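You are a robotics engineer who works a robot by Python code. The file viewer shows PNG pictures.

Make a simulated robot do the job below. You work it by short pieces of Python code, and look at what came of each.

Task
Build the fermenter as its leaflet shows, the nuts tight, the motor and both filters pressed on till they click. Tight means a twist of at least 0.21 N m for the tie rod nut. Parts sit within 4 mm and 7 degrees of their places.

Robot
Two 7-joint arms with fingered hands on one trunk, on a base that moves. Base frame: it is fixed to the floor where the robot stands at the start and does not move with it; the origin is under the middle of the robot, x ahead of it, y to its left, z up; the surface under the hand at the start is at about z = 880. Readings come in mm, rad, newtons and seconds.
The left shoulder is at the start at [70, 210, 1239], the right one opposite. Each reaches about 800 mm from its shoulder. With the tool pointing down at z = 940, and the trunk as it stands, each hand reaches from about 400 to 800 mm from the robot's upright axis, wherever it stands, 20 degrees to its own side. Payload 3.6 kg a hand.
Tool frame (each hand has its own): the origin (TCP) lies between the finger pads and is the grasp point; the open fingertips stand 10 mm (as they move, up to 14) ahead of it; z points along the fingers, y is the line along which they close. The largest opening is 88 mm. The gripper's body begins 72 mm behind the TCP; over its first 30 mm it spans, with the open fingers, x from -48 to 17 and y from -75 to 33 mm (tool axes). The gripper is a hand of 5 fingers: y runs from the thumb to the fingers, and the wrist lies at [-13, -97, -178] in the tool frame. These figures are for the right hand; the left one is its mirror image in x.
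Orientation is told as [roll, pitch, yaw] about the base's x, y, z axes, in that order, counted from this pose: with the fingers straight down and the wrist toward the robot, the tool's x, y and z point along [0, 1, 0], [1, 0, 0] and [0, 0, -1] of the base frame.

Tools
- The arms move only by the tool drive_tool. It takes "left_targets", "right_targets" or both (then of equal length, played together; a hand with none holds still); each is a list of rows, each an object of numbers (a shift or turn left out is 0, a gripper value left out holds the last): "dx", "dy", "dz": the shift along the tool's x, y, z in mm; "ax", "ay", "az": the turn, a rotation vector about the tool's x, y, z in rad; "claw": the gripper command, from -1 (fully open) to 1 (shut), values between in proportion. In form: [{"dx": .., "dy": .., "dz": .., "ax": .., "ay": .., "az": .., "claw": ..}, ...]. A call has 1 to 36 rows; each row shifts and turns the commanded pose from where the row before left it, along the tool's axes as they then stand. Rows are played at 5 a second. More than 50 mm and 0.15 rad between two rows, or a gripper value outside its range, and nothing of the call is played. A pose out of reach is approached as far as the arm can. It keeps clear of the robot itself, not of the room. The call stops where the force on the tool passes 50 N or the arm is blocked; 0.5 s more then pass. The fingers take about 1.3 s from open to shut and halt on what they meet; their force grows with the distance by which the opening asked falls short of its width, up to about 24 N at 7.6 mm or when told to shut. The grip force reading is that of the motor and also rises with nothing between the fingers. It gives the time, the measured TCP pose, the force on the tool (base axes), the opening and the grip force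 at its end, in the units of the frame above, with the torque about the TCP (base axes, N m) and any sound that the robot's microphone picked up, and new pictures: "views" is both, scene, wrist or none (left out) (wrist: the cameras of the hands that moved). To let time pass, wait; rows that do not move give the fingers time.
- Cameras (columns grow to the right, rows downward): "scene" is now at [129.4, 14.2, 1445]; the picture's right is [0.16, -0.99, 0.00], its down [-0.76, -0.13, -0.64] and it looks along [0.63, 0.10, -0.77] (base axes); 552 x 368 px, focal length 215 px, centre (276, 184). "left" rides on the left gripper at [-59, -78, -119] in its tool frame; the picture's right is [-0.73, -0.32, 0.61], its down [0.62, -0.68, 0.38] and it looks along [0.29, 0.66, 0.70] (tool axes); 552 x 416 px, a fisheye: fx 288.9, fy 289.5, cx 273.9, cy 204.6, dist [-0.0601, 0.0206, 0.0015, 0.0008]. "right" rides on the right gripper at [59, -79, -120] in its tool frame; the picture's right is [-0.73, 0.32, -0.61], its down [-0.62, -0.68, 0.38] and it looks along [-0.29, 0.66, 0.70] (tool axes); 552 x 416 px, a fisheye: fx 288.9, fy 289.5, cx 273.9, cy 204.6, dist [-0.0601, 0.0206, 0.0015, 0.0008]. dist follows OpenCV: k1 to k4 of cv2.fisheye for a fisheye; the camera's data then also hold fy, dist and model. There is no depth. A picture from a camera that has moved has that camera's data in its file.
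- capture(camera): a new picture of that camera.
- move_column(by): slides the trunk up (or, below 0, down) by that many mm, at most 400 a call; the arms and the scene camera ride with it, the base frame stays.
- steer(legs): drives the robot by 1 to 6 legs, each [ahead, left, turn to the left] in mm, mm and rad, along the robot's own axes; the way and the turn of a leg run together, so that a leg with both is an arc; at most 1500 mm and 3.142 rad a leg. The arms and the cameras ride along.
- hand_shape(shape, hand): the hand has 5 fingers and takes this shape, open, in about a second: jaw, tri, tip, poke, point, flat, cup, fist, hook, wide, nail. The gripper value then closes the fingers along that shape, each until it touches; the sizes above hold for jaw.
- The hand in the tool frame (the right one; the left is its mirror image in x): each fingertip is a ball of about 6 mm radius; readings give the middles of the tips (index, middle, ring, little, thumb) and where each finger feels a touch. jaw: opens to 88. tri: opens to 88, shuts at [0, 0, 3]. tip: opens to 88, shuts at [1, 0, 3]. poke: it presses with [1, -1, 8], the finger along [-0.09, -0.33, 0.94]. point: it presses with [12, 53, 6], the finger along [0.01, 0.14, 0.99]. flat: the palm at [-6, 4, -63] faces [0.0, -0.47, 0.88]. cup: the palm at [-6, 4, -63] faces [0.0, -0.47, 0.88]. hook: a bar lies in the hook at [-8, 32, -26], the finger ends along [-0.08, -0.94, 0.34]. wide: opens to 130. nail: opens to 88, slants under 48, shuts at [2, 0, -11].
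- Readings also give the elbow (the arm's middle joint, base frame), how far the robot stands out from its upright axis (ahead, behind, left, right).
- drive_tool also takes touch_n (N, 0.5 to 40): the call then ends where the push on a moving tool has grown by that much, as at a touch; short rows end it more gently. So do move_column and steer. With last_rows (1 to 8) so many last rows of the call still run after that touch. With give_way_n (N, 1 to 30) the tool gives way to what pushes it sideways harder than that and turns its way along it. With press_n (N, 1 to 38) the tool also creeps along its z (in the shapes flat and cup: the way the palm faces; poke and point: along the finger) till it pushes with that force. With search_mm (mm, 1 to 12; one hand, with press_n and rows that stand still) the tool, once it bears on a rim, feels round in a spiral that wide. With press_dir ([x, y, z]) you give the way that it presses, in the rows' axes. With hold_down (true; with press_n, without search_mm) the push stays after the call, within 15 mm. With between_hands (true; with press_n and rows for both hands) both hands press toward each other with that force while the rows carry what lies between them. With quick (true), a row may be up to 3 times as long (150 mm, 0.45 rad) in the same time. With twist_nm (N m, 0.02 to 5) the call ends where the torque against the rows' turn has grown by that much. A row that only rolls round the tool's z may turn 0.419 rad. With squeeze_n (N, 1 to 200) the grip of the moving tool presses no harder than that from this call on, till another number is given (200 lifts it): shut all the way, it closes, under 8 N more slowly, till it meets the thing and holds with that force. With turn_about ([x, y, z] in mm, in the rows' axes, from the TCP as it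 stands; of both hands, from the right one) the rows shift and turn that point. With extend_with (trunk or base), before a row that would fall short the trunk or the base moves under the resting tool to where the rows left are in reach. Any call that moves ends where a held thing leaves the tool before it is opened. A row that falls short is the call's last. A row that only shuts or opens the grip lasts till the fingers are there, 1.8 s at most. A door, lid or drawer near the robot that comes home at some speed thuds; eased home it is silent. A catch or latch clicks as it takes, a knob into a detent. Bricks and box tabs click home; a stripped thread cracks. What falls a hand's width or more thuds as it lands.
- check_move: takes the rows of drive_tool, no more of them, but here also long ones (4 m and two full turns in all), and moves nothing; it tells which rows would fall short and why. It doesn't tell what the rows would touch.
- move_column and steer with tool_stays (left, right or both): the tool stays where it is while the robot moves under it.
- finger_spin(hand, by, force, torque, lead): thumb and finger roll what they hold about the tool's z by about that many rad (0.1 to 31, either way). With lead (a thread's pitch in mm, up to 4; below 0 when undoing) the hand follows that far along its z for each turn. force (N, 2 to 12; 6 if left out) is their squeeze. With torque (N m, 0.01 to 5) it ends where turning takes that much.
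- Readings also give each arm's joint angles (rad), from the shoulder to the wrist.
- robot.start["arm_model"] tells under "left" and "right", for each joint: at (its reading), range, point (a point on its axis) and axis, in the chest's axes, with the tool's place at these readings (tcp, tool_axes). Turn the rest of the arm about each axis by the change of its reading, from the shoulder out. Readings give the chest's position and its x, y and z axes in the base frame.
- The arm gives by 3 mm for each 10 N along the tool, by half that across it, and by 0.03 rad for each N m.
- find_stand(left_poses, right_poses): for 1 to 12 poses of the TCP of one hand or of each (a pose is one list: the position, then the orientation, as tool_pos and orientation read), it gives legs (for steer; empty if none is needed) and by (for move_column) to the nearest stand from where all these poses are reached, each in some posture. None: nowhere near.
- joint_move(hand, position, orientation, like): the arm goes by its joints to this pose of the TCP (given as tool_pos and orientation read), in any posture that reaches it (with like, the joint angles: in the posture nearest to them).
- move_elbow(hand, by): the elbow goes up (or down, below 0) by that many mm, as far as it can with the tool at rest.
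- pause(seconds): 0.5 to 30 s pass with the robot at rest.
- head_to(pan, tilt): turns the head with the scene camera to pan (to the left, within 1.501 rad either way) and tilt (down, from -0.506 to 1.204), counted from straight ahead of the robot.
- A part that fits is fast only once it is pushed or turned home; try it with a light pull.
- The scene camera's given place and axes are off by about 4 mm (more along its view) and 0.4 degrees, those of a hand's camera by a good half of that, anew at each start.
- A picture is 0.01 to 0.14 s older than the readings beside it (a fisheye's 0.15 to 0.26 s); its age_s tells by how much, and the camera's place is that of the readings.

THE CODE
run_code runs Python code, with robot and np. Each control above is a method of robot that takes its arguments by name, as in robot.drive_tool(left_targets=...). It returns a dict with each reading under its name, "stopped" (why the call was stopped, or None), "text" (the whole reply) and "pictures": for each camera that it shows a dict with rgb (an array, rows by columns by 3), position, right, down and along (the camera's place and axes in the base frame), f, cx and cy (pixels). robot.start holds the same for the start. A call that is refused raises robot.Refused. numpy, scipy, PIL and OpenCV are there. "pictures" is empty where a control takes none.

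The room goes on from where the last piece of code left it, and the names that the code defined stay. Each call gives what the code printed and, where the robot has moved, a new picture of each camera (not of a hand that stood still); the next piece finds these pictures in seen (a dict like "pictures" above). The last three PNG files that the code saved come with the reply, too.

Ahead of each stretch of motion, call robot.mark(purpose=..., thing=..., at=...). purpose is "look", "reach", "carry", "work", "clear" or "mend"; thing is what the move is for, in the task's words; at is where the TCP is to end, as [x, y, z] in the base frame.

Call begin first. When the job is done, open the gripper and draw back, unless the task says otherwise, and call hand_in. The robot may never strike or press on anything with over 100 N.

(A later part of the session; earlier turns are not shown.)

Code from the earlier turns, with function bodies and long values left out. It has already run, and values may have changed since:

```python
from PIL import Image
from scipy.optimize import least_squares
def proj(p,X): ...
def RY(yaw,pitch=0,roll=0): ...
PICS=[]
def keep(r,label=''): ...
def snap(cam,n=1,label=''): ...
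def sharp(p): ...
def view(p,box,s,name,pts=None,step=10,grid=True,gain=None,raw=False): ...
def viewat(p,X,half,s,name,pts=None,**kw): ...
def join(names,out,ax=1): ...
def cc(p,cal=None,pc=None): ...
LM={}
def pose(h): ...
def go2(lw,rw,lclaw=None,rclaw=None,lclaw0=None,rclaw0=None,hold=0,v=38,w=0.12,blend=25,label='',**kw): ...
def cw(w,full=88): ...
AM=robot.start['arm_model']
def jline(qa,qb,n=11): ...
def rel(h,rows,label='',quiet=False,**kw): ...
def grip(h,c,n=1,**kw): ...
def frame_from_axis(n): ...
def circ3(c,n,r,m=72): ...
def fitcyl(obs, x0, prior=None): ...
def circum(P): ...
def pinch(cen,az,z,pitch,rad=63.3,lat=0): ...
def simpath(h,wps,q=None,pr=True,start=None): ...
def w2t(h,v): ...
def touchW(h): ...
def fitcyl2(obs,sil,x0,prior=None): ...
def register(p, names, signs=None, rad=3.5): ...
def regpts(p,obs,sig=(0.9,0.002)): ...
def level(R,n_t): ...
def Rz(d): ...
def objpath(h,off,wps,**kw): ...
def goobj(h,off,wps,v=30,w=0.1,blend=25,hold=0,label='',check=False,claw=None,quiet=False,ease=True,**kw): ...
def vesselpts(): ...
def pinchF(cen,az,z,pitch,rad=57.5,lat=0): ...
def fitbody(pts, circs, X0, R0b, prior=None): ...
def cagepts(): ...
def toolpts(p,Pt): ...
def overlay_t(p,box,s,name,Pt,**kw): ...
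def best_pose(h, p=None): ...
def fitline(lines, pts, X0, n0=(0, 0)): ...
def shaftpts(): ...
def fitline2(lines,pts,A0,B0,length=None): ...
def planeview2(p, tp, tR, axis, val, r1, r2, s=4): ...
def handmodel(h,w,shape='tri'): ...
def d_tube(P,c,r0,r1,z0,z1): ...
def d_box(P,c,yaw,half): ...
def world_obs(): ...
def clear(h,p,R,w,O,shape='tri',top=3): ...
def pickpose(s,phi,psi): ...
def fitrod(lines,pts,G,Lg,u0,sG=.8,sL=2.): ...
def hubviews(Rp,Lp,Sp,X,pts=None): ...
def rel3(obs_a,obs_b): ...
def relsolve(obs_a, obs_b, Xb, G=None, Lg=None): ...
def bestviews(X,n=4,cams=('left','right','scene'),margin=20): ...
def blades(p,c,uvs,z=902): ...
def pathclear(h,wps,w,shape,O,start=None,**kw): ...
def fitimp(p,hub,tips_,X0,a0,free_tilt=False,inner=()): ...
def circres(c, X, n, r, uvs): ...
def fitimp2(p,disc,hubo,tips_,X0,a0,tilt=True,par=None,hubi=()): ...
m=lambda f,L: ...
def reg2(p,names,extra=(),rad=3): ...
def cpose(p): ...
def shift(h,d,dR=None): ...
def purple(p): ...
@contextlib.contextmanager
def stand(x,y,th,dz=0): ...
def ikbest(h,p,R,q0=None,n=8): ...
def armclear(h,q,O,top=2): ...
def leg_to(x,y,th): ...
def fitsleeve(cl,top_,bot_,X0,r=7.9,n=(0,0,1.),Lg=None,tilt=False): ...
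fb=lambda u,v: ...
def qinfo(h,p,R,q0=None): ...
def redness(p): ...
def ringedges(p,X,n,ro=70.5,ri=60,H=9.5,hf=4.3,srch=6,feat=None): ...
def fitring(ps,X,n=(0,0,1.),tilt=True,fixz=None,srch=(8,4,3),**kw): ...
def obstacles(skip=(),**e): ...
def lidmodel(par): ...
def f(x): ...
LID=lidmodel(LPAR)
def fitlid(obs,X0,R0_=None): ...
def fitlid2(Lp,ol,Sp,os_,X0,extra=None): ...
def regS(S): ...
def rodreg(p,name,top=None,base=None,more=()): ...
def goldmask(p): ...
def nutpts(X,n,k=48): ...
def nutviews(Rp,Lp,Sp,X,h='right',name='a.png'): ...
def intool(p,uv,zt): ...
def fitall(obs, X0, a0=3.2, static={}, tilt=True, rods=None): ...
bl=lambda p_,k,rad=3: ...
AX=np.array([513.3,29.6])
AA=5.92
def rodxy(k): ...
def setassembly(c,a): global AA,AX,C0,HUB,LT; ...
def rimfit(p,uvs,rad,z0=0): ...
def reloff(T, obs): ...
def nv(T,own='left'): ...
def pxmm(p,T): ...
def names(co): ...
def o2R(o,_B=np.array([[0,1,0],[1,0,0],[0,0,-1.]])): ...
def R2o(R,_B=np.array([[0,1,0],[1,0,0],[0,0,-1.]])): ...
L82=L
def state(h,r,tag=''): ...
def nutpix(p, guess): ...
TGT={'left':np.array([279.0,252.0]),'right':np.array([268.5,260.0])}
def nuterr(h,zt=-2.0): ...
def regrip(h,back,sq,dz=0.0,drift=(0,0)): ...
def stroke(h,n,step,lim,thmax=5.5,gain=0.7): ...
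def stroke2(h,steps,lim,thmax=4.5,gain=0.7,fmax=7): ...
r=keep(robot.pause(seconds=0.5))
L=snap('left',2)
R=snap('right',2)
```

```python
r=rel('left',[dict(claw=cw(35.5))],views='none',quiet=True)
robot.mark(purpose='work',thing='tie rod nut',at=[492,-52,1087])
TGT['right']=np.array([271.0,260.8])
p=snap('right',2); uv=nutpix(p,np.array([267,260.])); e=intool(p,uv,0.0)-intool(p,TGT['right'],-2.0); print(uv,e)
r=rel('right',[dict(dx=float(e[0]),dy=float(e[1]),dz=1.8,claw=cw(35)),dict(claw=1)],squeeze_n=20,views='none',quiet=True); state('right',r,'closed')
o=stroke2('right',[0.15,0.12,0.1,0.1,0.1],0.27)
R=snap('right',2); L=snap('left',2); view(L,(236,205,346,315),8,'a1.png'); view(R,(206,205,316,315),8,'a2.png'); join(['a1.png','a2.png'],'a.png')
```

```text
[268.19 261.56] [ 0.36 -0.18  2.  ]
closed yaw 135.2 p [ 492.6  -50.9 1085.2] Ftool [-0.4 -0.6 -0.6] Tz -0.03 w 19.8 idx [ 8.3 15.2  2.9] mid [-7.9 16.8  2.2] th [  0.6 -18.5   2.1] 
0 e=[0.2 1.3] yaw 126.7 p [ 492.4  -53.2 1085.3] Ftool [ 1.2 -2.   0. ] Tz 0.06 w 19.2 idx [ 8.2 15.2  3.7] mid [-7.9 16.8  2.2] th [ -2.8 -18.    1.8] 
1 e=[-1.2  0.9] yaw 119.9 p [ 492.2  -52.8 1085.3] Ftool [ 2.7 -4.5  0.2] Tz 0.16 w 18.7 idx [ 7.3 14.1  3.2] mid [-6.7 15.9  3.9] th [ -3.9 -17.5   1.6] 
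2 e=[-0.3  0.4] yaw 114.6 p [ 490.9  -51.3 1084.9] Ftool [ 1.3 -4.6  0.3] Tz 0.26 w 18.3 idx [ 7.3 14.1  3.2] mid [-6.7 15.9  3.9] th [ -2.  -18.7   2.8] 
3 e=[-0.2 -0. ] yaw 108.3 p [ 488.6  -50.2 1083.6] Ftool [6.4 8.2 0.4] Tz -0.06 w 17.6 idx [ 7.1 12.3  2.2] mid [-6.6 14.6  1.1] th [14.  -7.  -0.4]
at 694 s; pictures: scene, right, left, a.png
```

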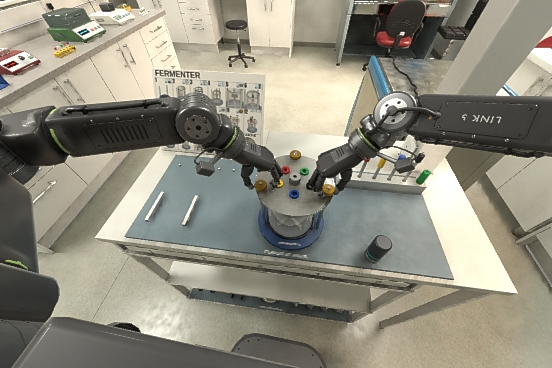

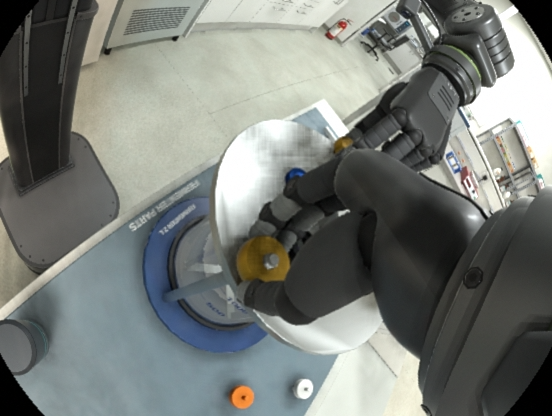

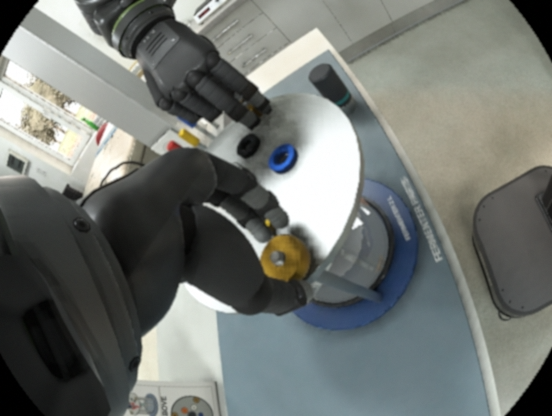

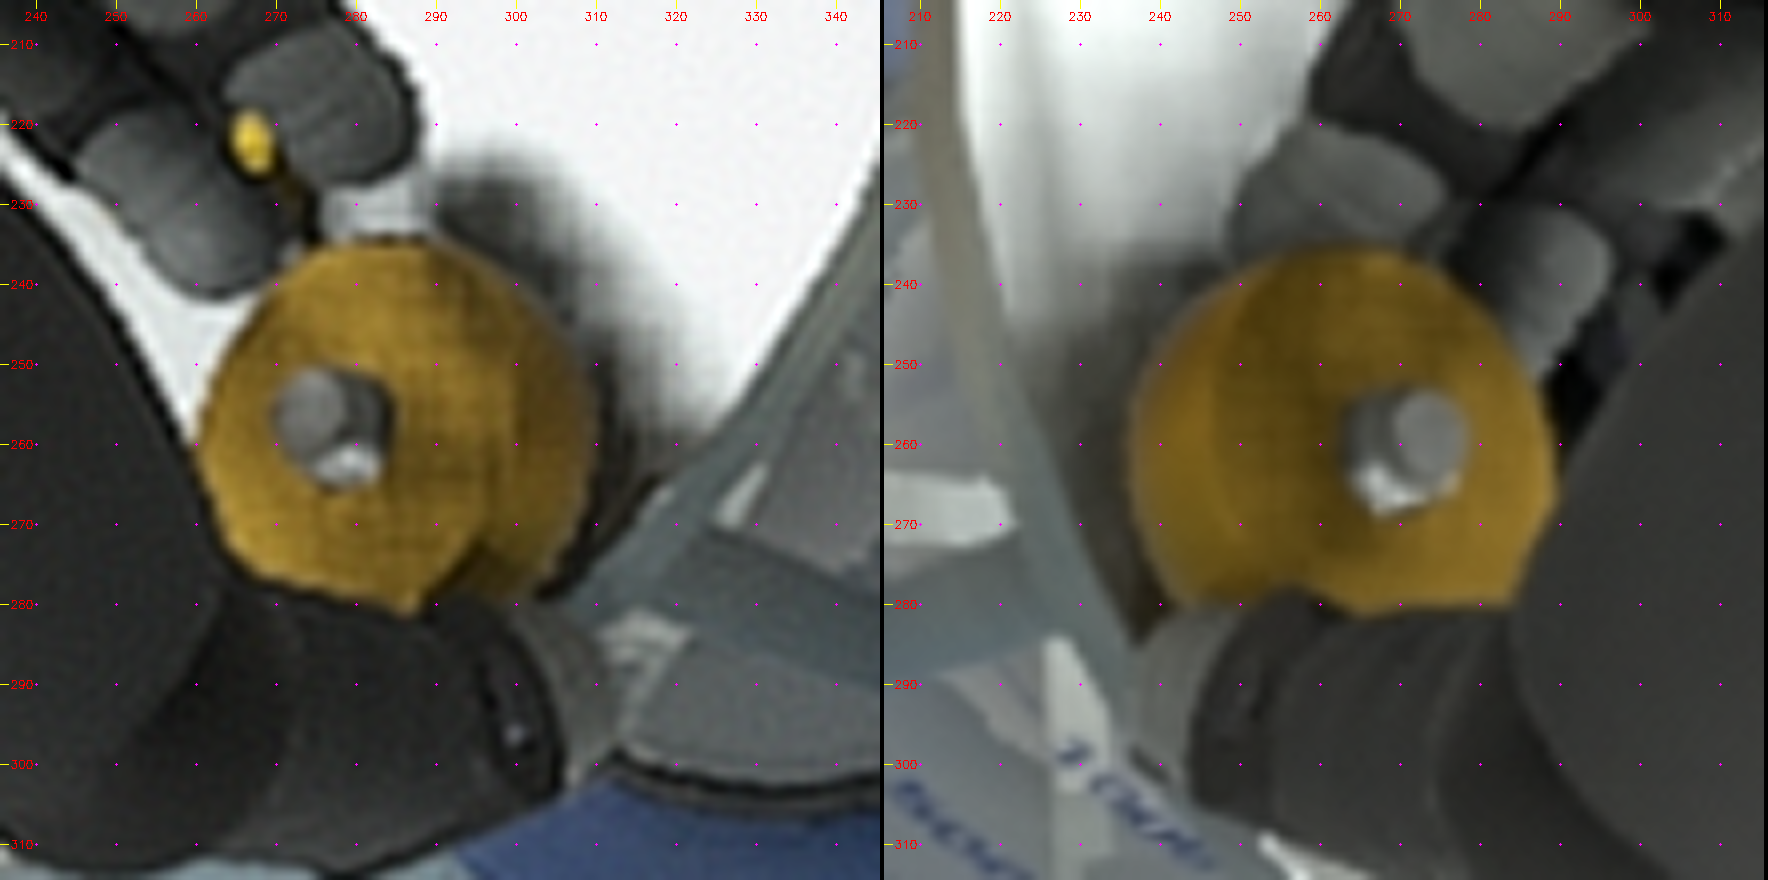

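```python
r=rel('right',[dict(claw=cw(36)),dict(dz=-0.7),dict(az=-0.19),dict(az=-0.19),dict()],views='none',quiet=True); state('right',r,'open')
TGT['right']=np.array([269.6,259.8])
e,p=nuterr('right'); print(e,cpose(p)[0])
view(p,(206,205,316,315),8,'a.png')
```

```text
open yaw 130.0 p [ 492.   -49.  1086.7] Ftool [ 0.6 -1.  -0.3] Tz -0.04 w 37.5 idx [ 8.1 24.4  2.9] mid [-6.5 23.9  3.5] th [ -0.7 -25.1   1.2] 
[ 0.81 -3.7 ] [ 491.46  -50.24 1087.03]
at 697 s; pictures: scene, right, a.png
```

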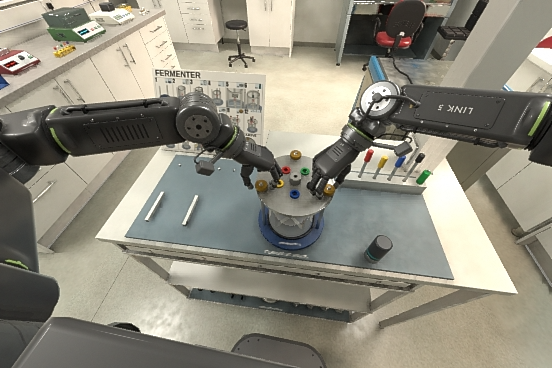

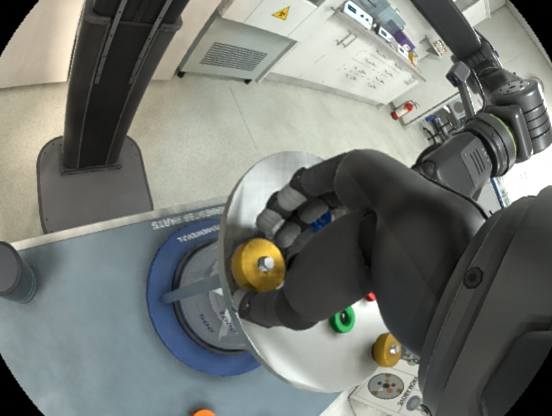

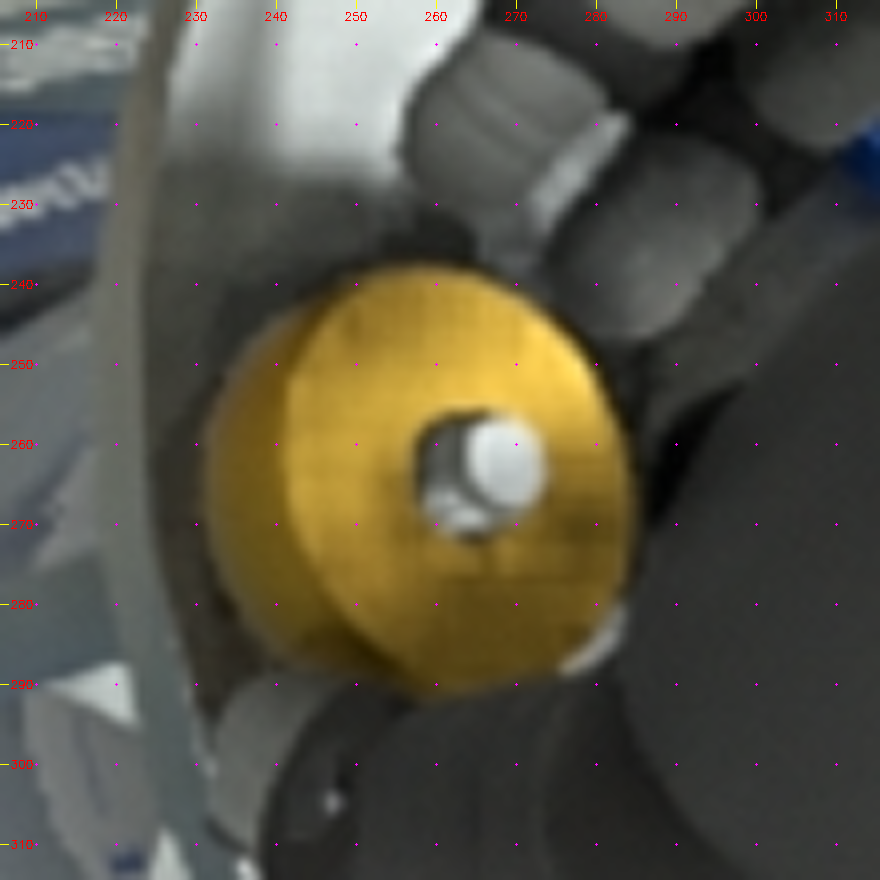

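```python
r=rel('right',[dict(dx=float(e[0]),dy=float(e[1])+0.5,claw=cw(35)),dict(claw=1)],squeeze_n=23,views='none',quiet=True); state('right',r,'closed')
o=stroke2('right',[0.16,0.1,0.06,0.05,0.05,0.05],0.26)
r=keep(robot.pause(seconds=0.5)); print(r['right_wrist_torque'],r.get('right_mean force'),r['right_fingertips'])
```

```text
closed yaw 129.9 p [ 491.9  -53.6 1085.7] Ftool [ 0.2  0.6 -0.2] Tz 0.02 w 23.9 idx [ 6.7 16.9  3. ] mid [-6.6 18.6  3. ] th [ -0.1 -16.8   1.6] 
0 e=[-1.   0.5] yaw 121.1 p [ 491.8  -53.7 1085.8] Ftool [ 3.4 -1.7  0.4] Tz 0.1 w 21.9 idx [ 7.1 16.5  3. ] mid [-7.4 18.4  2.6] th [ -1.  -17.3   2.3] 
1 e=[-1.1  1.5] yaw 115.2 p [ 491.3  -52.2 1086.4] Ftool [ 5.  -2.4 -0.6] Tz 0.13 w 19.8 idx [ 6.9 16.5  3.5] mid [-6.7 18.   2.6] th [ -3.1 -17.1   1.5] 
2 e=[-1.2  0.9] yaw 112.0 p [ 493.5  -52.7 1086. ] Ftool [ 5.9 -3.9  0.6] Tz 0.29 w 19.9 idx [ 7.4 16.3  3. ] mid [-6.8 17.3  2.7] th [ -3.1 -17.1   1.5] 
[-0.07, 0.01, 0.26] [-3.47, -5.39, -0.26] [[7.4, 16.3, 3.0], [-6.8, 17.3, 2.7], [-21.0, -3.6, -54.7], [-31.6, -5.1, -59.2], [-2.5, -17.9, 2.3]]
at 701 s; pictures: scene, right
```

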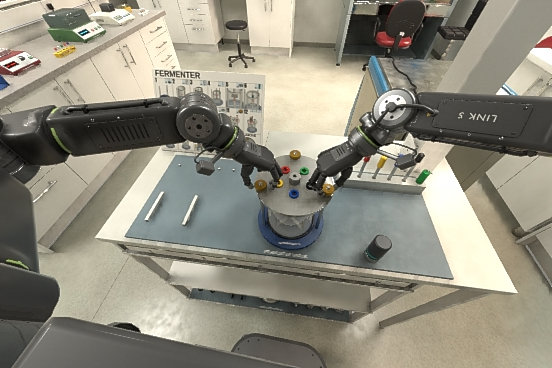

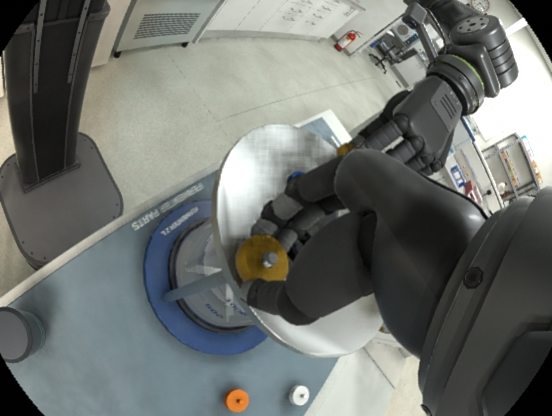

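```python
r=rel('right',[dict(claw=cw(36))],views='none',quiet=True)
robot.mark(purpose='reach',thing='tie rod nut',at=[597,38,1087])
pl,Rl=pose('left')
wps=[(pl+[0,0,24],Rl),(np.array([545,80,1120.]),RY(-52)),(np.array([596.5,38.5,1112.]),RY(-40)),(np.array([596.5,38.5,1101.]),RY(-40))]
pr,Rr=pose('right')
r=go2(wps,[(pr+[0,0,22],Rr),(pr+[3,-22,42],Rr)],lclaw=cw(38),blend=14,hold=1,views='none')
L=snap('left',2); view(L,(236,205,346,315),8,'a.png',np.array([LM['rod far top']])); print(cpose(L)[0],nutpix(L,np.array([289,255.])))
```

```text
left pos [596.7, 37.8, 1101.5] ori [  0.2   0.2 -39.8] F [0.4, 0.6, 0.2] T [-0.01, 0.0, -0.05] w 36.4 gf 0.1
right pos [497.1, -72.1, 1127.7] ori [ -0.3   0.1 111.7] F [0.4, -0.1, 0.3] T [0.0, -0.01, 0.0] w 36.1 gf 0.0
t 706.1 stopped: None ["left joints allow a turn about the tool's z of: [1.396, -1.92]", "right joints allow a turn about the tool's z of: [0.873, -0.698]"]
[ 596.34   38.25 1101.28] [293.23 261.96]
at 706 s; pictures: scene, right, left, a.png
```

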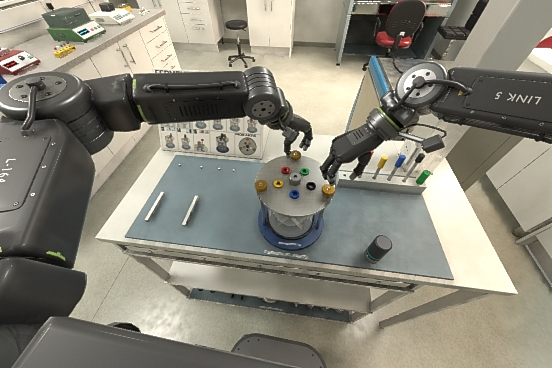

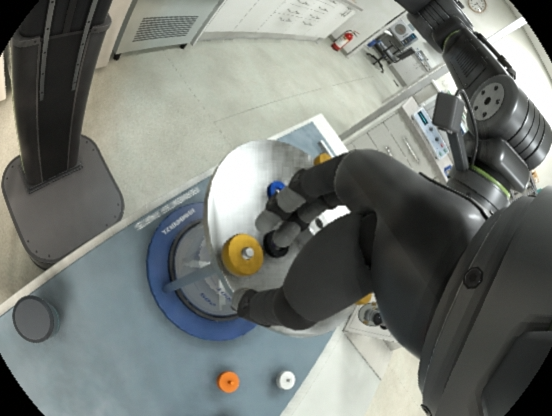

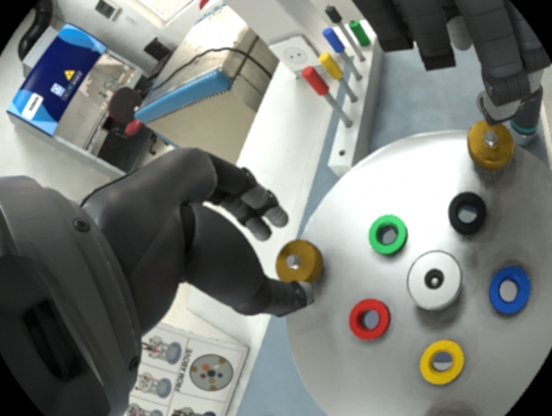

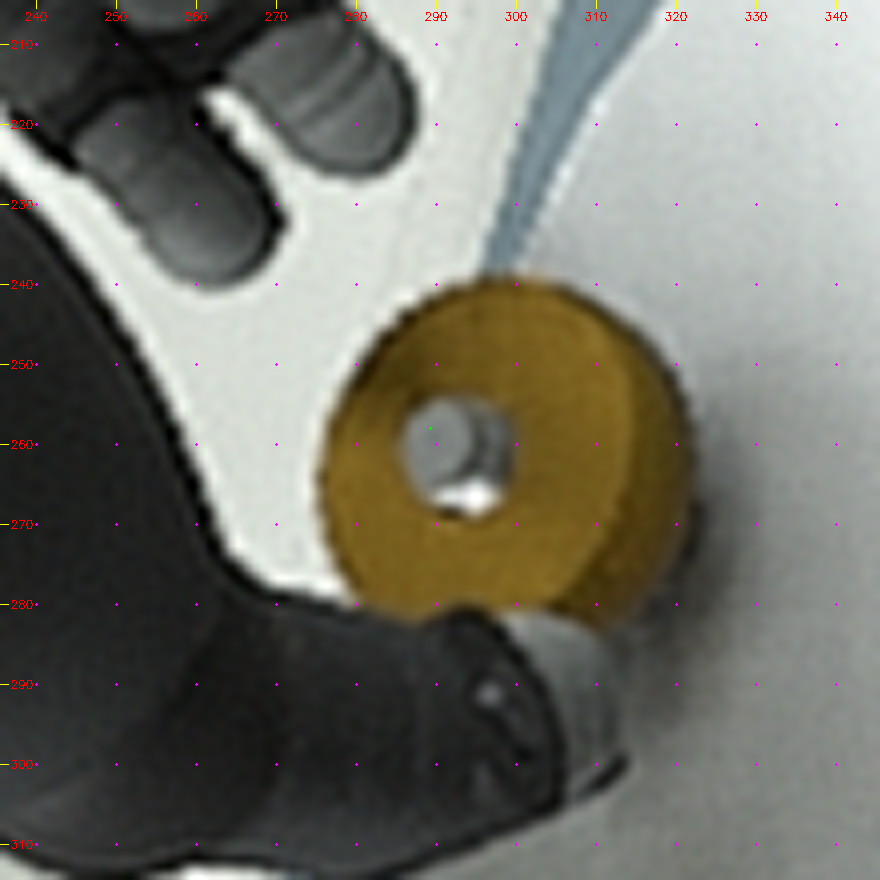

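```python
import cv2, scipy.ndimage as ndi
def cmask(im,k):
    r_,g_,b_=[im[...,i].astype(float) for i in range(3)]; s=r_+g_+b_+15
    if k=='red': return (r_-np.maximum(g_,b_))/s
    if k=='green': return (g_-np.maximum(r_,b_))/s*1.3
    if k=='blue': return (b_-np.maximum(r_,g_))/s
    if k=='yellow': return (np.minimum(r_,g_)-b_)/s
    if k=='black': return np.clip((150-s)/300,0,1)
def hullc(uv):
    hl=cv2.convexHull(np.asarray(uv,np.float32)); M=cv2.moments(hl); return np.array([M['m10']/M['m00'],M['m01']/M['m00']]),M['m00']
_th=np.linspace(0,2*np.pi,24,endpoint=False)
def portsil(c,P,rad=11,hgt=5.5):
    ring=np.c_[rad*np.cos(_th),rad*np.sin(_th),0*_th]; return hullc(proj(c,np.vstack([P+ring,P+ring-[0,0,hgt]])))
def portW(k): return np.r_[AX[:2],1075.0]+Rz(AA)@LID[k]
def findport(p,k,up=4):
    c0,A0=portsil(cc(p),portW(k)); rr=int(np.sqrt(A0/np.pi)*1.6+6); x0,y0=int(c0[0])-rr,int(c0[1])-rr
    if x0<0 or y0<0 or x0+2*rr>552 or y0+2*rr>p['rgb'].shape[0]: return None
    w=cv2.resize(p['f32'][y0:y0+2*rr,x0:x0+2*rr],None,fx=up,fy=up,interpolation=cv2.INTER_CUBIC); m_=cmask(w,k)
    lab,nl=ndi.label(m_>0.5*np.percentile(m_,93))
    if nl==0: return None
    i=1+np.argmax([(lab==j).sum() for j in range(1,nl+1)]); ys,xs=np.nonzero(lab==i)
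    c1,A1=hullc(np.c_[xs+.5,ys+.5]/up+[x0,y0]); return c1,A1/A0
print(AX,AA)
for k in ('red','green','blue','yellow','black'):
    print(k,portsil(cc(L),portW(k))[0].round(2),findport(L,k))
```

```text
[513.35  29.56] 5.92
red [366.25 318.92] (array([369.55, 319.51]), 0.9888593748838782)
green [385.66 234.65] (array([388.1 , 235.32]), 0.9804637486746137)
blue [506.96 290.87] (array([509.85, 290.19]), 1.0576609225214342)
yellow [438.15 362.38] (array([442.22, 362.36]), 1.0602633381947184)
black [465.1  213.28] (array([469.9 , 214.67]), 0.8458354019673557)
at 706 s; pictures: none, as the robot has not moved
```

```python
def lidfit(ps,ks=('red','green','blue','yellow'),extra=(),pr=True,zsig=3.0):
    obs=[]
    for p in ps:
        for k in ks:
            o=findport(p,k)
            if o is not None and 0.85<o[1]<1.25: obs.append((p,k,o[0]))
    def f(x):
        out=[(portsil(cc(p),x[:3]+Rz(x[3])@LID[k])[0]-uv)/(0.25 if p['cam']=='scene' else 0.4) for p,k,uv in obs]
        out+=[(proj(cc(p),x[:3]+Rz(x[3])@np.array(P))[0]-np.array(uv))/0.5 for p,P,uv in extra]
        out.append([(x[2]-1075)/zsig,(x[3]-AA)/2]); return np.concatenate(out)
    s=least_squares(f,np.r_[AX[:2],1075,AA],loss='soft_l1')
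    if pr: print('lid',s.x.round(2),'n',[(p['cam'][0],k) for p,k,_ in obs],'res',s.fun.round(1))
    return s.x
xl=lidfit([L]); S=snap('scene',4); R=snap('right',3); xs_=lidfit([S])
pc,Rc=cpose(L); ztop=xl[2]+13.8; print('nut top in tool z',pc[2]-ztop)
zt=pc[2]-ztop
e=intool(L,nutpix(L,np.array([293,261.])),zt)-intool(L,TGT['left'],-2.0); print(e)
```

```text
lid [ 511.66   29.19 1074.58    6.22] n [('l', 'red'), ('l', 'green'), ('l', 'blue'), ('l', 'yellow')] res [-0.   0.1  0.8 -0.7  0.2  0.4 -0.9  0.1 -0.1  0.1]
lid [ 514.09   29.11 1071.29    5.91] n [('s', 'red'), ('s', 'green'), ('s', 'blue'), ('s', 'yellow')] res [-2.2  0.3 -2.3  0.3 -2.9 -0.8 -1.4 -0.6 -1.2 -0. ]
nut top in tool z 12.904626342552774
[ 0.51 -1.75 14.9 ]
at 706 s; pictures: none, as the robot has not moved
```

```python
r=rel('left',[dict(dx=float(e[0]),dy=float(e[1]),dz=6.0,claw=cw(37)),dict(dz=6.0),dict(dz=2.7),dict()],views='none',quiet=True); state('left',r,'down')
e,p=nuterr('left'); print(e,cpose(p)[0]); xl=lidfit([p]); print('top z in tool',cpose(p)[0][2]-xl[2]-13.8)
assert np.abs(e).max()<3.5
robot.mark(purpose='work',thing='tie rod nut',at=[597,38,1087])
r=rel('left',[dict(dx=float(e[0]),dy=float(e[1]),claw=cw(35)),dict(claw=1)],squeeze_n=22,views='none',quiet=True); state('left',r,'closed')
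o=stroke2('left',[0.15,0.12,0.1,0.08,0.07,0.07],0.26)
L=snap('left',2); view(L,(236,205,346,315),8,'a.png')
```

```text
down yaw -39.8 p [ 596.    40.2 1086.4] Ftool [ 0.3  0.5 -0.3] Tz 0.0 w 36.0 idx [-7.1 24.3  3.9] mid [ 8.1 25.4  3.1] th [  0.4 -25.4   3.3] 
[-1.23 -0.55] [ 595.3    40.66 1084.73]
lid [ 511.24   29.33 1073.12    7.25] n [('l', 'red'), ('l', 'green'), ('l', 'yellow')] res [-0.9  1.9 -3.4 -0.3  1.9 -1.3 -0.6  0.7]
top z in tool -2.1948294476958843
closed yaw -39.8 p [ 594.2   38.7 1083.4] Ftool [-0.4  1.9 -0.6] Tz 0.0 w 22.1 idx [-6.7 17.9  2.7] mid [ 6.6 17.   3.5] th [ -0.4 -16.7   1.6] 
0 e=[1.6 2.6] yaw -48.0 p [ 595.8   39.  1084.5] Ftool [ 0.  -1.2 -0.2] Tz 0.05 w 22.1 idx [-6.7 17.9  2.7] mid [ 8.7 16.1  3. ] th [ -3.3 -18.4   2.6] 
1 e=[0.5 2.6] yaw -54.9 p [ 597.5   40.  1084.5] Ftool [ 0.2 -1.9 -0.9] Tz 0.18 w 19.8 idx [-7.3 17.5  2.3] mid [ 6.8 14.8  3. ] th [ -4.7 -18.    3.1]
at 711 s; pictures: scene, left, a.png
```

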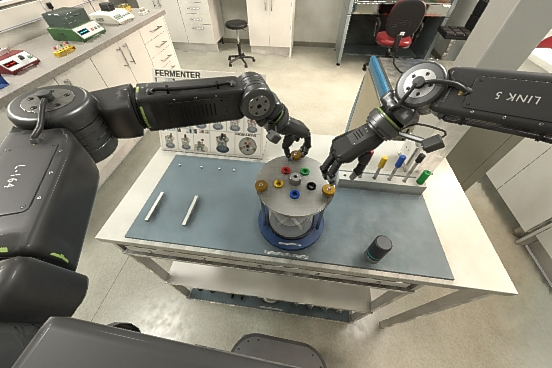

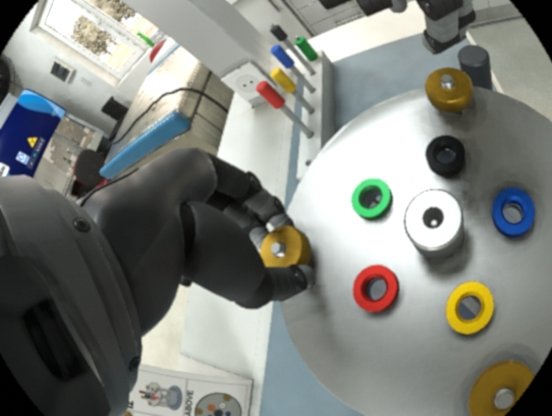

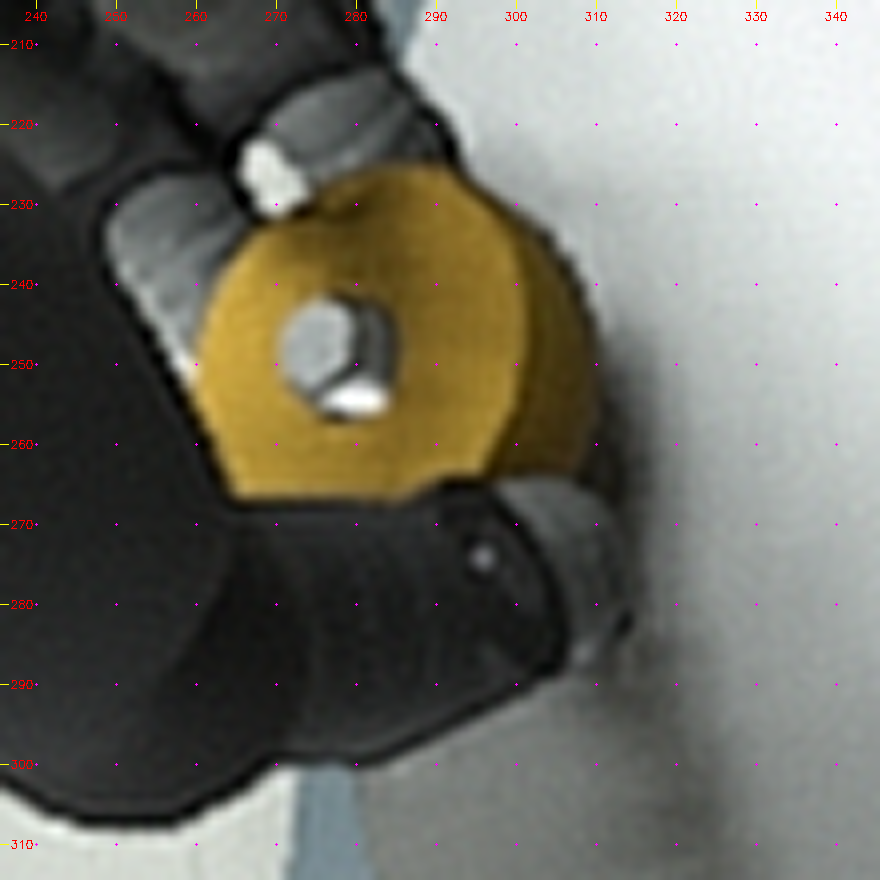

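```python
TGT['left']=np.array([278.0,250.8])
o=stroke2('left',[0.07,0.06,0.06,0.05,0.05,0.05],0.27,thmax=7)
r=keep(robot.pause(seconds=0.5)); print(r['left_wrist_torque'],r.get('left_mean force'),r['left_fingertips'],r.get('left_touch'))
L=snap('left',2); view(L,(236,205,346,315),8,'a.png')
```

```text
0 e=[-0.5  0.4] yaw -58.6 p [ 597.4   39.8 1084.9] Ftool [ 0.  -1.4 -0.4] Tz 0.31 w 19.5 idx [-7.3 17.5  2.3] mid [ 8.1 15.1  2.8] th [ -4.7 -18.    3.1] 
[0.02, -0.01, 0.3] [-0.02, 1.86, -0.45] [[-7.3, 17.5, 2.3], [8.1, 15.1, 2.8], [21.2, -3.9, -54.5], [31.0, -5.4, -59.1], [-5.0, -17.4, 1.8]] [[-7.7, 14.7, 2.7], [4.4, 13.7, 3.2], None, None, [-4.1, -13.9, 1.5]]
at 712 s; pictures: scene, left, a.png
```

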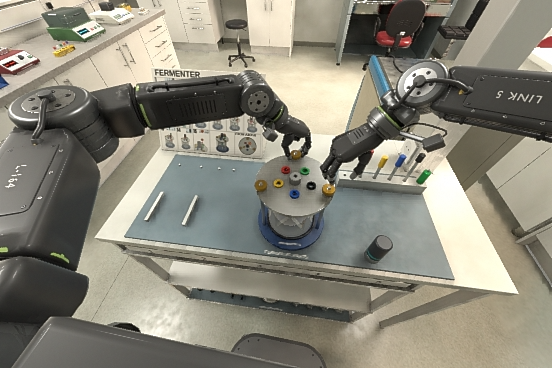

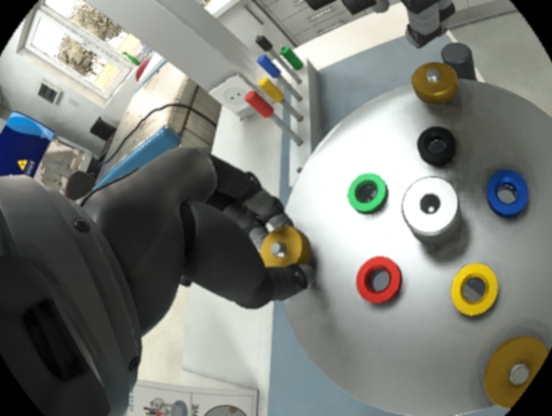

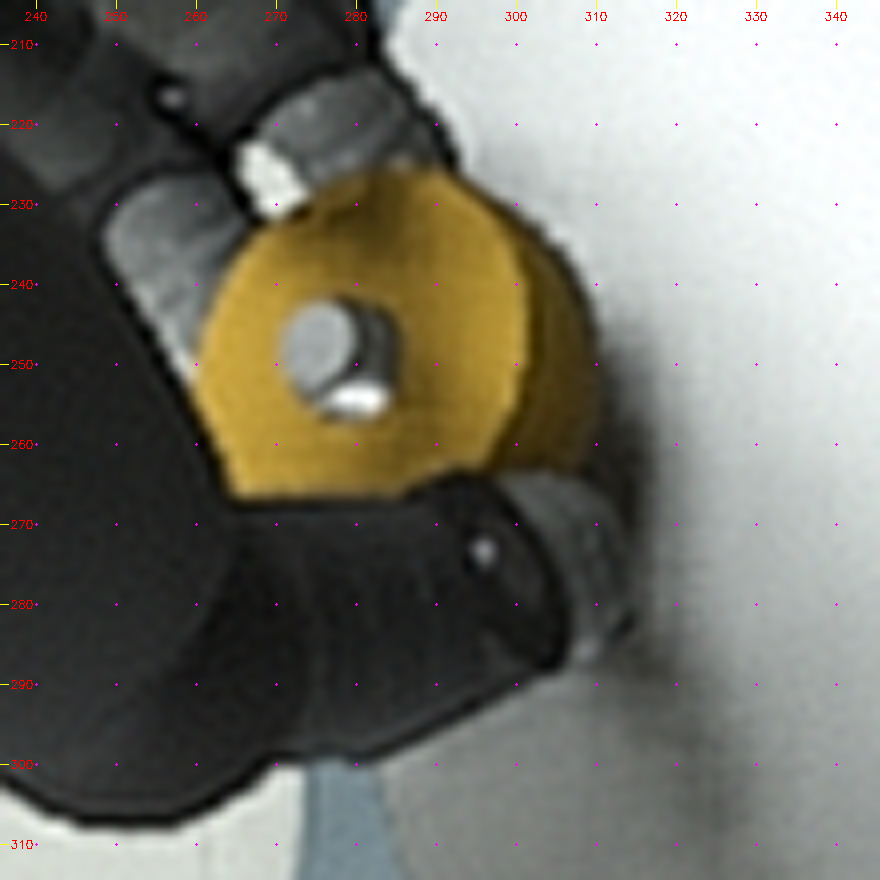

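```python
bv=bestviews([700,-270,1000],12,margin=40); print(bv)
pts=np.array([LM[k+' top'] for k in('red','yellow','blue','black','green')])
nm=[]
for j,b in enumerate(bv[:3]):
    viewat(PICS[b[1]],np.array([700,-260,1000]),105,3,f'a{j}.png',pts); nm.append(f'a{j}.png')
join(nm,'a.png')
view(L82,(90,0,380,220),4,'b.png',grid=False)
```

```text
[(np.float64(0.53), 131, 'left', 217, 40, True), (np.float64(0.56), 129, 'left', 247, 89, True), (np.float64(0.6), 132, 'left', 279, 121, True), (np.float64(0.81), 127, 'left', 330, 201, True), (np.float64(0.9), 145, 'right', 498, 234, True), (np.float64(0.9), 146, 'right', 498, 234, True), (np.float64(0.92), 147, 'right', 469, 245, True), (np.float64(0.95), 142, 'right', 459, 250, True), (np.float64(1.04), 54, 'right', 309, 372, True), (np.float64(1.12), 57, 'right', 288, 369, True), (np.float64(1.14), 60, 'right', 282, 373, True), (np.float64(1.29), 48, 'right', 261, 351, True)]
at 712 s; pictures: a.png, b.png
```

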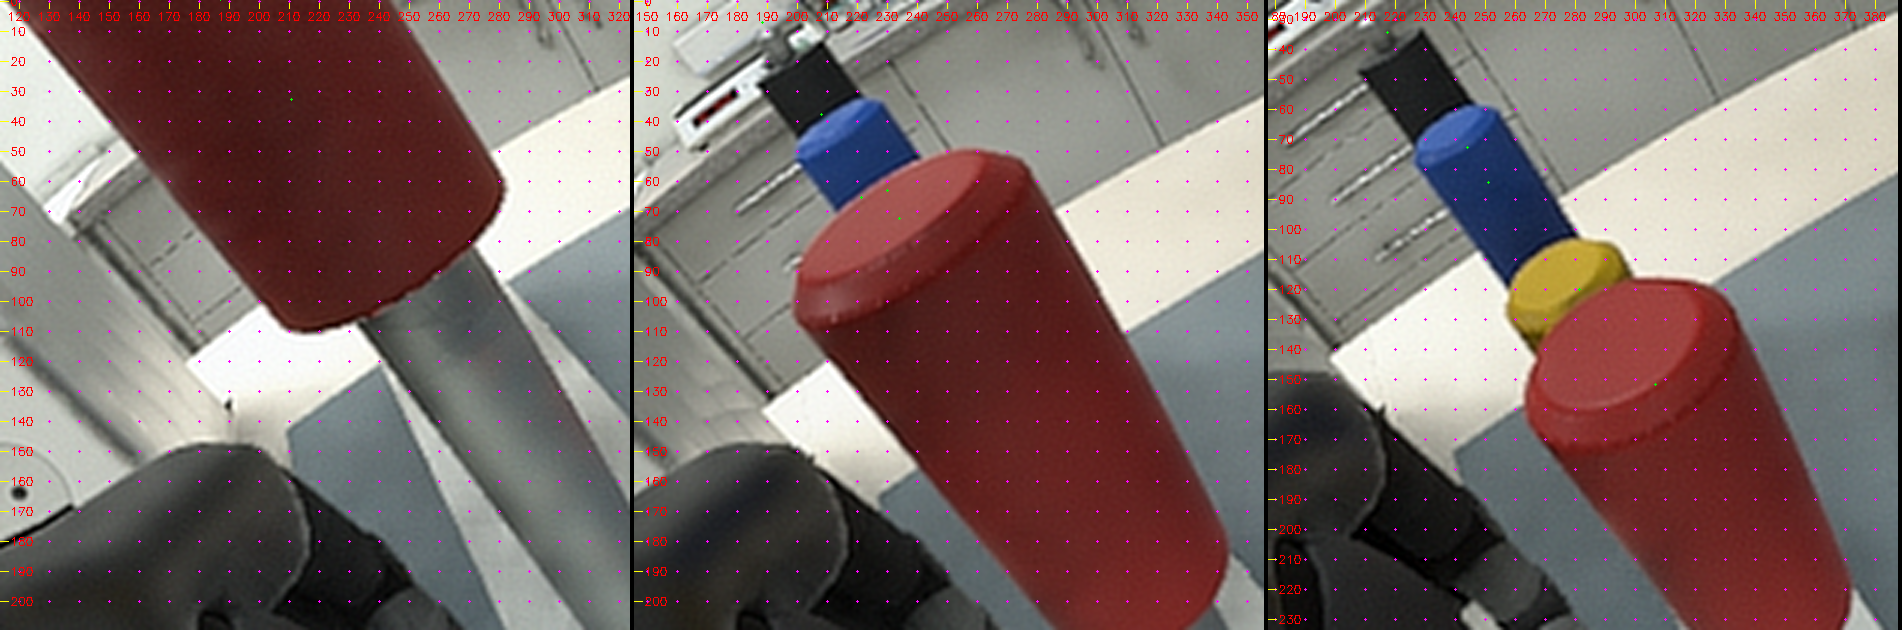

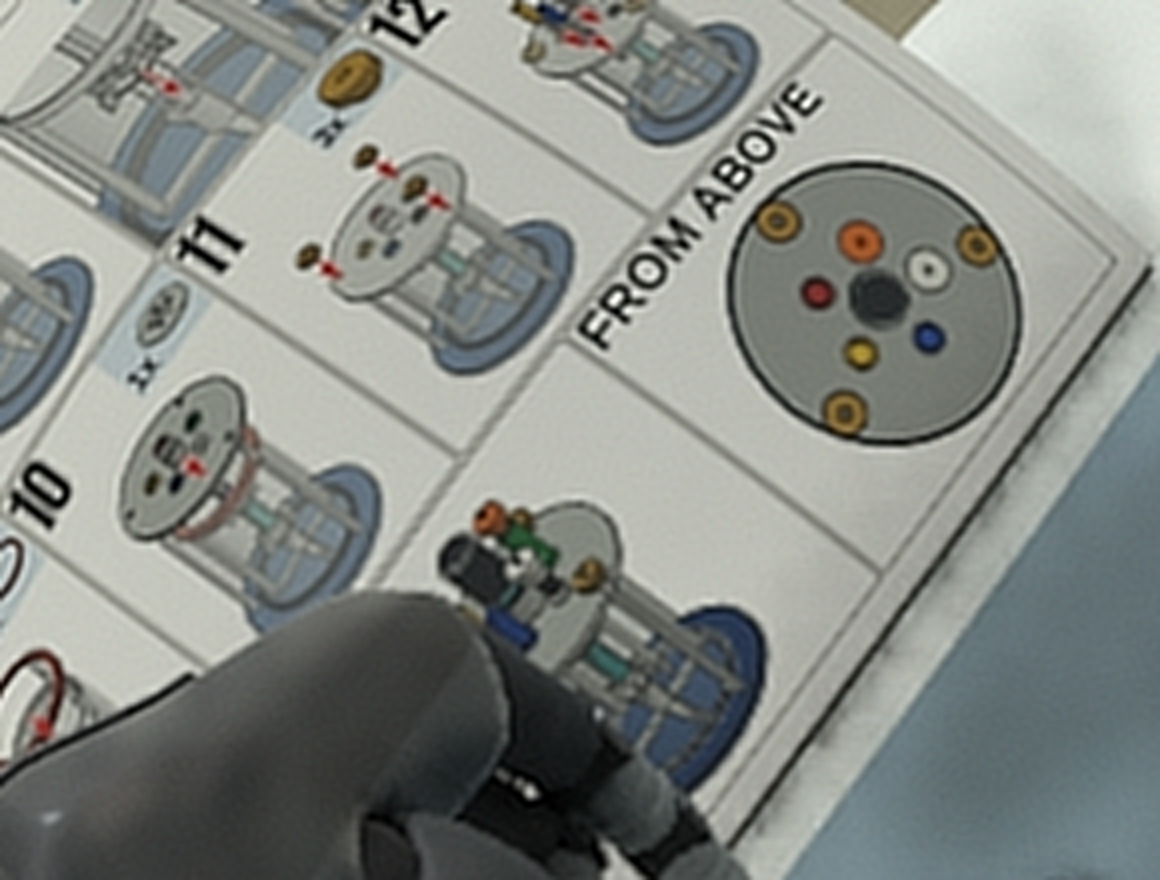

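```python
def sideview(p,c,z0,z1,half,name,s=5,ticks=10):
    # resample picture p on the upright plane through c that faces the camera
    cam=cc(p); d=np.array(c[:2])-cam['position'][:2]; d/=np.linalg.norm(d); rt=np.array([d[1],-d[0],0])
    us=np.arange(-half,half,1/s); zs=np.arange(z1,z0,-1/s); U,Z=np.meshgrid(us,zs)
    P=np.r_[c[:2],0]+U[...,None]*rt+Z[...,None]*np.array([0,0,1.]); uv=proj(cam,P.reshape(-1,3)).reshape(U.shape+(2,)).astype(np.float32)-0.5
    im=cv2.remap(np.clip(sharp(p),0,255).astype(np.uint8),uv[...,0],uv[...,1],cv2.INTER_CUBIC)
    for z in range(int(np.ceil(z0/ticks))*ticks,int(z1),ticks):
        y=int((z1-z)*s); cv2.line(im,(0,y),(8,y),(255,0,0),1); cv2.putText(im,str(z),(9,y+4),0,0.35,(255,0,0),1)
        for u in range(-half//10*10+10,half,10): cv2.circle(im,(int((u+half)*s),y),1,(255,0,255),-1)
    Image.fromarray(im).save(name); return np.degrees(np.arctan2(cam['position'][2]-(z0+z1)/2,np.linalg.norm(np.array(c[:2])-cam['position'][:2])))
cand=[]
for p in PICS:
    c=cc(p); X_=np.array([702,-300,990.]); d=X_-c['position']
    if d@c['along']<0: continue
    u,v=proj(c,X_)[0]; H,W=p['rgb'].shape[:2]
    if 40<u<W-40 and 40<v<H-40 and abs(d[0])>0.7*abs(d[1]): cand.append((round(np.linalg.norm(d)/c['f'],2),p['id'],p['cam'],int(u),int(v),round(np.degrees(np.arcsin(-d[2]/np.linalg.norm(d))))))
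print(sorted(cand)[:14])
nm=[]
for j,k in enumerate(('red','yellow','blue','black','green')):
    print(sideview(PICS[54],LM[k+' top'],900,1075,24,f'a{j}.png')); nm.append(f'a{j}.png')
join(nm,'a.png')
```

```text
[(np.float64(0.86), 145, 'right', 495, 270, 7), (np.float64(0.86), 146, 'right', 495, 270, 7), (np.float64(0.88), 147, 'right', 463, 279, 14), (np.float64(0.91), 142, 'right', 453, 284, 16), (np.float64(1.35), 10, 'right', 264, 371, 54), (np.float64(1.35), 23, 'right', 264, 371, 54), (np.float64(1.35), 29, 'right', 264, 371, 54), (np.float64(1.35), 32, 'right', 264, 371, 54), (np.float64(1.35), 35, 'right', 264, 371, 54), (np.float64(1.35), 38, 'right', 264, 371, 54), (np.float64(1.35), 48, 'right', 264, 370, 54), (np.float64(1.35), 52, 'right', 264, 369, 54), (np.float64(1.36), 14, 'right', 264, 370, 54), (np.float64(1.36), 18, 'right', 264, 371, 54)]
60.098854106199404
53.21356174693677
46.81079331333958
41.492908681869736
36.9397699831576
at 712 s; pictures: a.png
```

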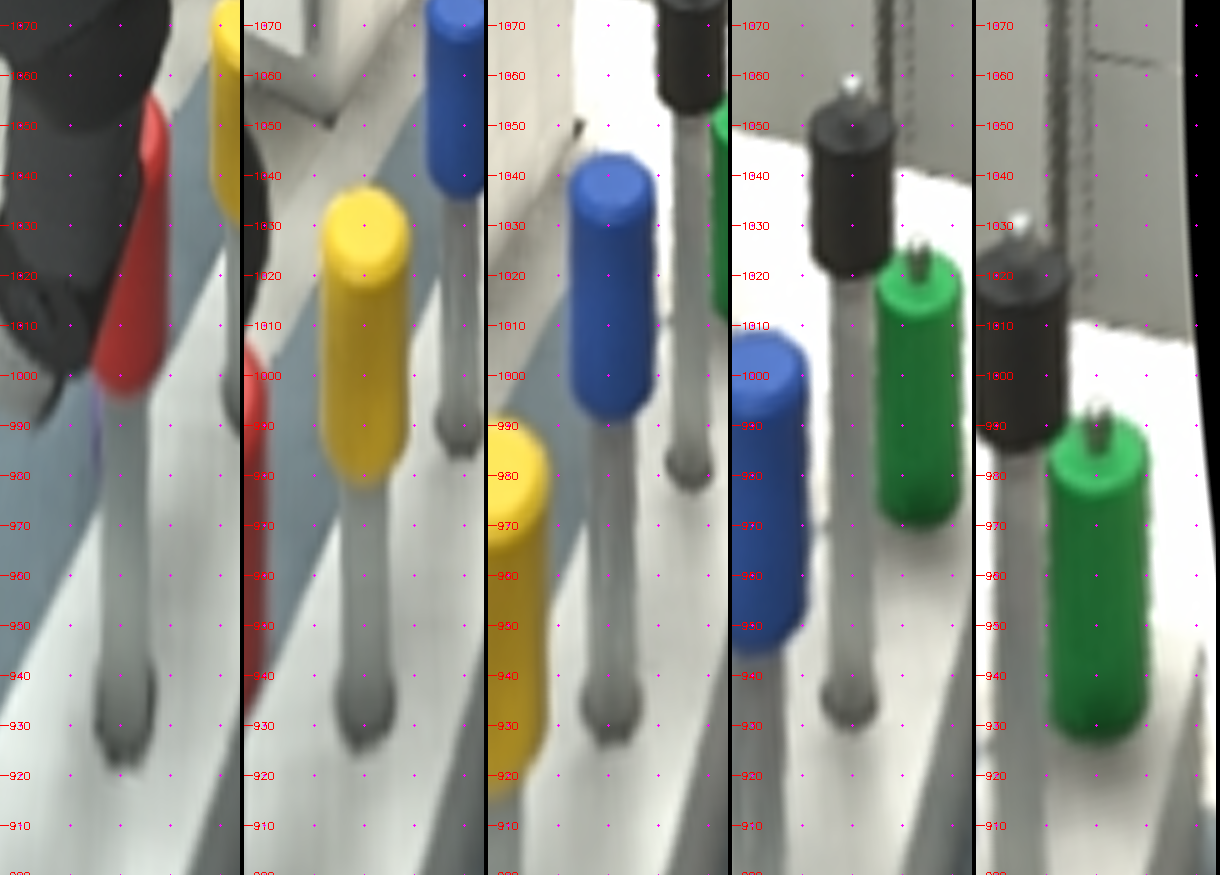

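```python
nm=[]
for j,k in enumerate(('red','yellow','blue','black','green')):
    print(sideview(PICS[147],LM[k+' top'],890,1075,24,f'a{j}.png')); nm.append(f'a{j}.png')
join(nm,'a.png')
# IK survey
def survey(h,p,yaws,pitch=0,roll=0,q0=None):
    out=[]
    for y in yaws:
        q,e,ea=ikbest(h,np.array(p,float),RY(y,pitch,roll),q0); lim=np.array(AM[h]['range']); mg=np.minimum(q-lim[:,0],lim[:,1]-q)
        out.append(f"{y}:{'X' if e>1 or ea>0.01 else '%.2f/j%d'%(mg.min(),mg.argmin()+1)}")
    return ' '.join(out)
for dz in (0,70,135):
    with stand(41,-2,1.2,dz):
        print('dz',dz)
        for nm_,p in (('red pick',[695,-175,1037]),('red lifted',[695,-175,1100]),('green pick',[705,-366,975]),('black pick',[702,-318,1040]),('red hover',[544,57,1240]),('yel hover',[497,67,1222]),('blue hover',[473,25,1230]),('black hover',[505,-10,1245]),('yel in',[497,67,1112])):
            print('  ',nm_,survey('right',p,(0,20,40,60,80,100,120)))
```

```text
12.015703408802633
13.330331327341367
14.620886990219265
15.85263789959883
16.629163211056685
dz 0
   red pick 0:X 20:X 40:0.13/j3 60:0.47/j3 80:0.26/j6 100:X 120:X
   red lifted 0:X 20:X 40:0.18/j3 60:0.47/j3 80:0.19/j6 100:X 120:X
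   green pick 0:X 20:0.19/j3 40:0.53/j3 60:X 80:X 100:X 120:X
   black pick 0:X 20:0.00/j3 40:0.39/j3 60:0.30/j6 80:X 100:X 120:X
   red hover 0:0.14/j6 20:X 40:X 60:0.03/j7 80:0.38/j7 100:0.29/j6 120:0.00/j6
   yel hover 0:0.19/j6 20:X 40:0.00/j3 60:0.05/j7 80:0.28/j7 100:0.45/j6 120:0.18/j6
   blue hover 0:0.25/j6 20:X 40:X 60:0.07/j7 80:0.27/j7 100:0.45/j6 120:0.20/j6
   black hover 0:0.24/j6 20:X 40:X 60:0.04/j7 80:0.36/j7 100:0.32/j6 120:0.06/j6
   yel in 0:0.38/j2 20:0.25/j3 40:0.00/j3 60:0.04/j3 80:0.28/j3 100:0.55/j3 120:0.37/j6
dz 70
   red pick 0:X 20:X 40:0.14/j3 60:0.50/j3 80:0.30/j6 100:X 120:X
   red lifted 0:X 20:X 40:0.13/j3 60:0.47/j3 80:0.27/j6 100:X 120:X
   green pick 0:X 20:0.33/j3 40:0.36/j4 60:X 80:X 100:X 120:X
   black pick 0:X 20:0.00/j3 40:0.44/j3 60:0.33/j6 80:X 100:X 120:X
   red hover 0:0.29/j6 20:0.51/j6 40:X 60:0.14/j7 80:0.40/j7 100:0.43/j6 120:0.14/j6
   yel hover 0:0.35/j6 20:0.41/j3 40:X 60:0.09/j3 80:0.33/j7 100:0.59/j3 120:0.31/j6
   blue hover 0:0.40/j3 20:0.31/j3 40:X 60:0.04/j3 80:0.31/j3 100:0.57/j3 120:0.33/j6
   black hover 0:0.36/j3 20:X 40:X 60:0.05/j3 80:0.38/j7 100:0.47/j6 120:0.20/j6
   yel in 0:0.25/j3 20:0.00/j3 40:0.00/j3 60:0.00/j3 80:0.17/j3 100:0.48/j3 120:0.47/j6
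dz 135
   red pick 0:0.00/j3 20:X 40:0.22/j3 60:0.56/j3 80:X 100:X 120:X
   red lifted 0:X 20:X 40:0.14/j3 60:0.50/j3 80:0.30/j6 100:X 120:X
   green pick 0:0.00/j3 20:0.46/j4 40:X 60:X 80:X 100:X 120:X
   black pick 0:X 20:0.11/j3 40:0.54/j3 60:X 80:X 100:X 120:X
   red hover 0:0.39/j3 20:0.28/j3 40:X 60:0.05/j3 80:0.37/j3 100:0.55/j6 120:0.25/j6
   yel hover 0:0.33/j3 20:0.00/j3 40:0.00/j3 60:0.03/j3 80:0.23/j3 100:0.52/j3 120:0.41/j6
   blue hover 0:0.22/j3 20:0.00/j3 40:0.00/j3 60:X 80:0.17/j3 100:0.49/j3 120:0.44/j6
   black hover 0:0.14/j3 20:0.00/j3 40:X 60:0.00/j3 80:0.28/j3 100:0.53/j3 120:0.31/j6
   yel in 0:0.18/j3 20:0.00/j3 40:0.00/j3 60:0.00/j3 80:0.11/j3 100:0.43/j3 120:0.54/j6
at 712 s; pictures: a.png
```

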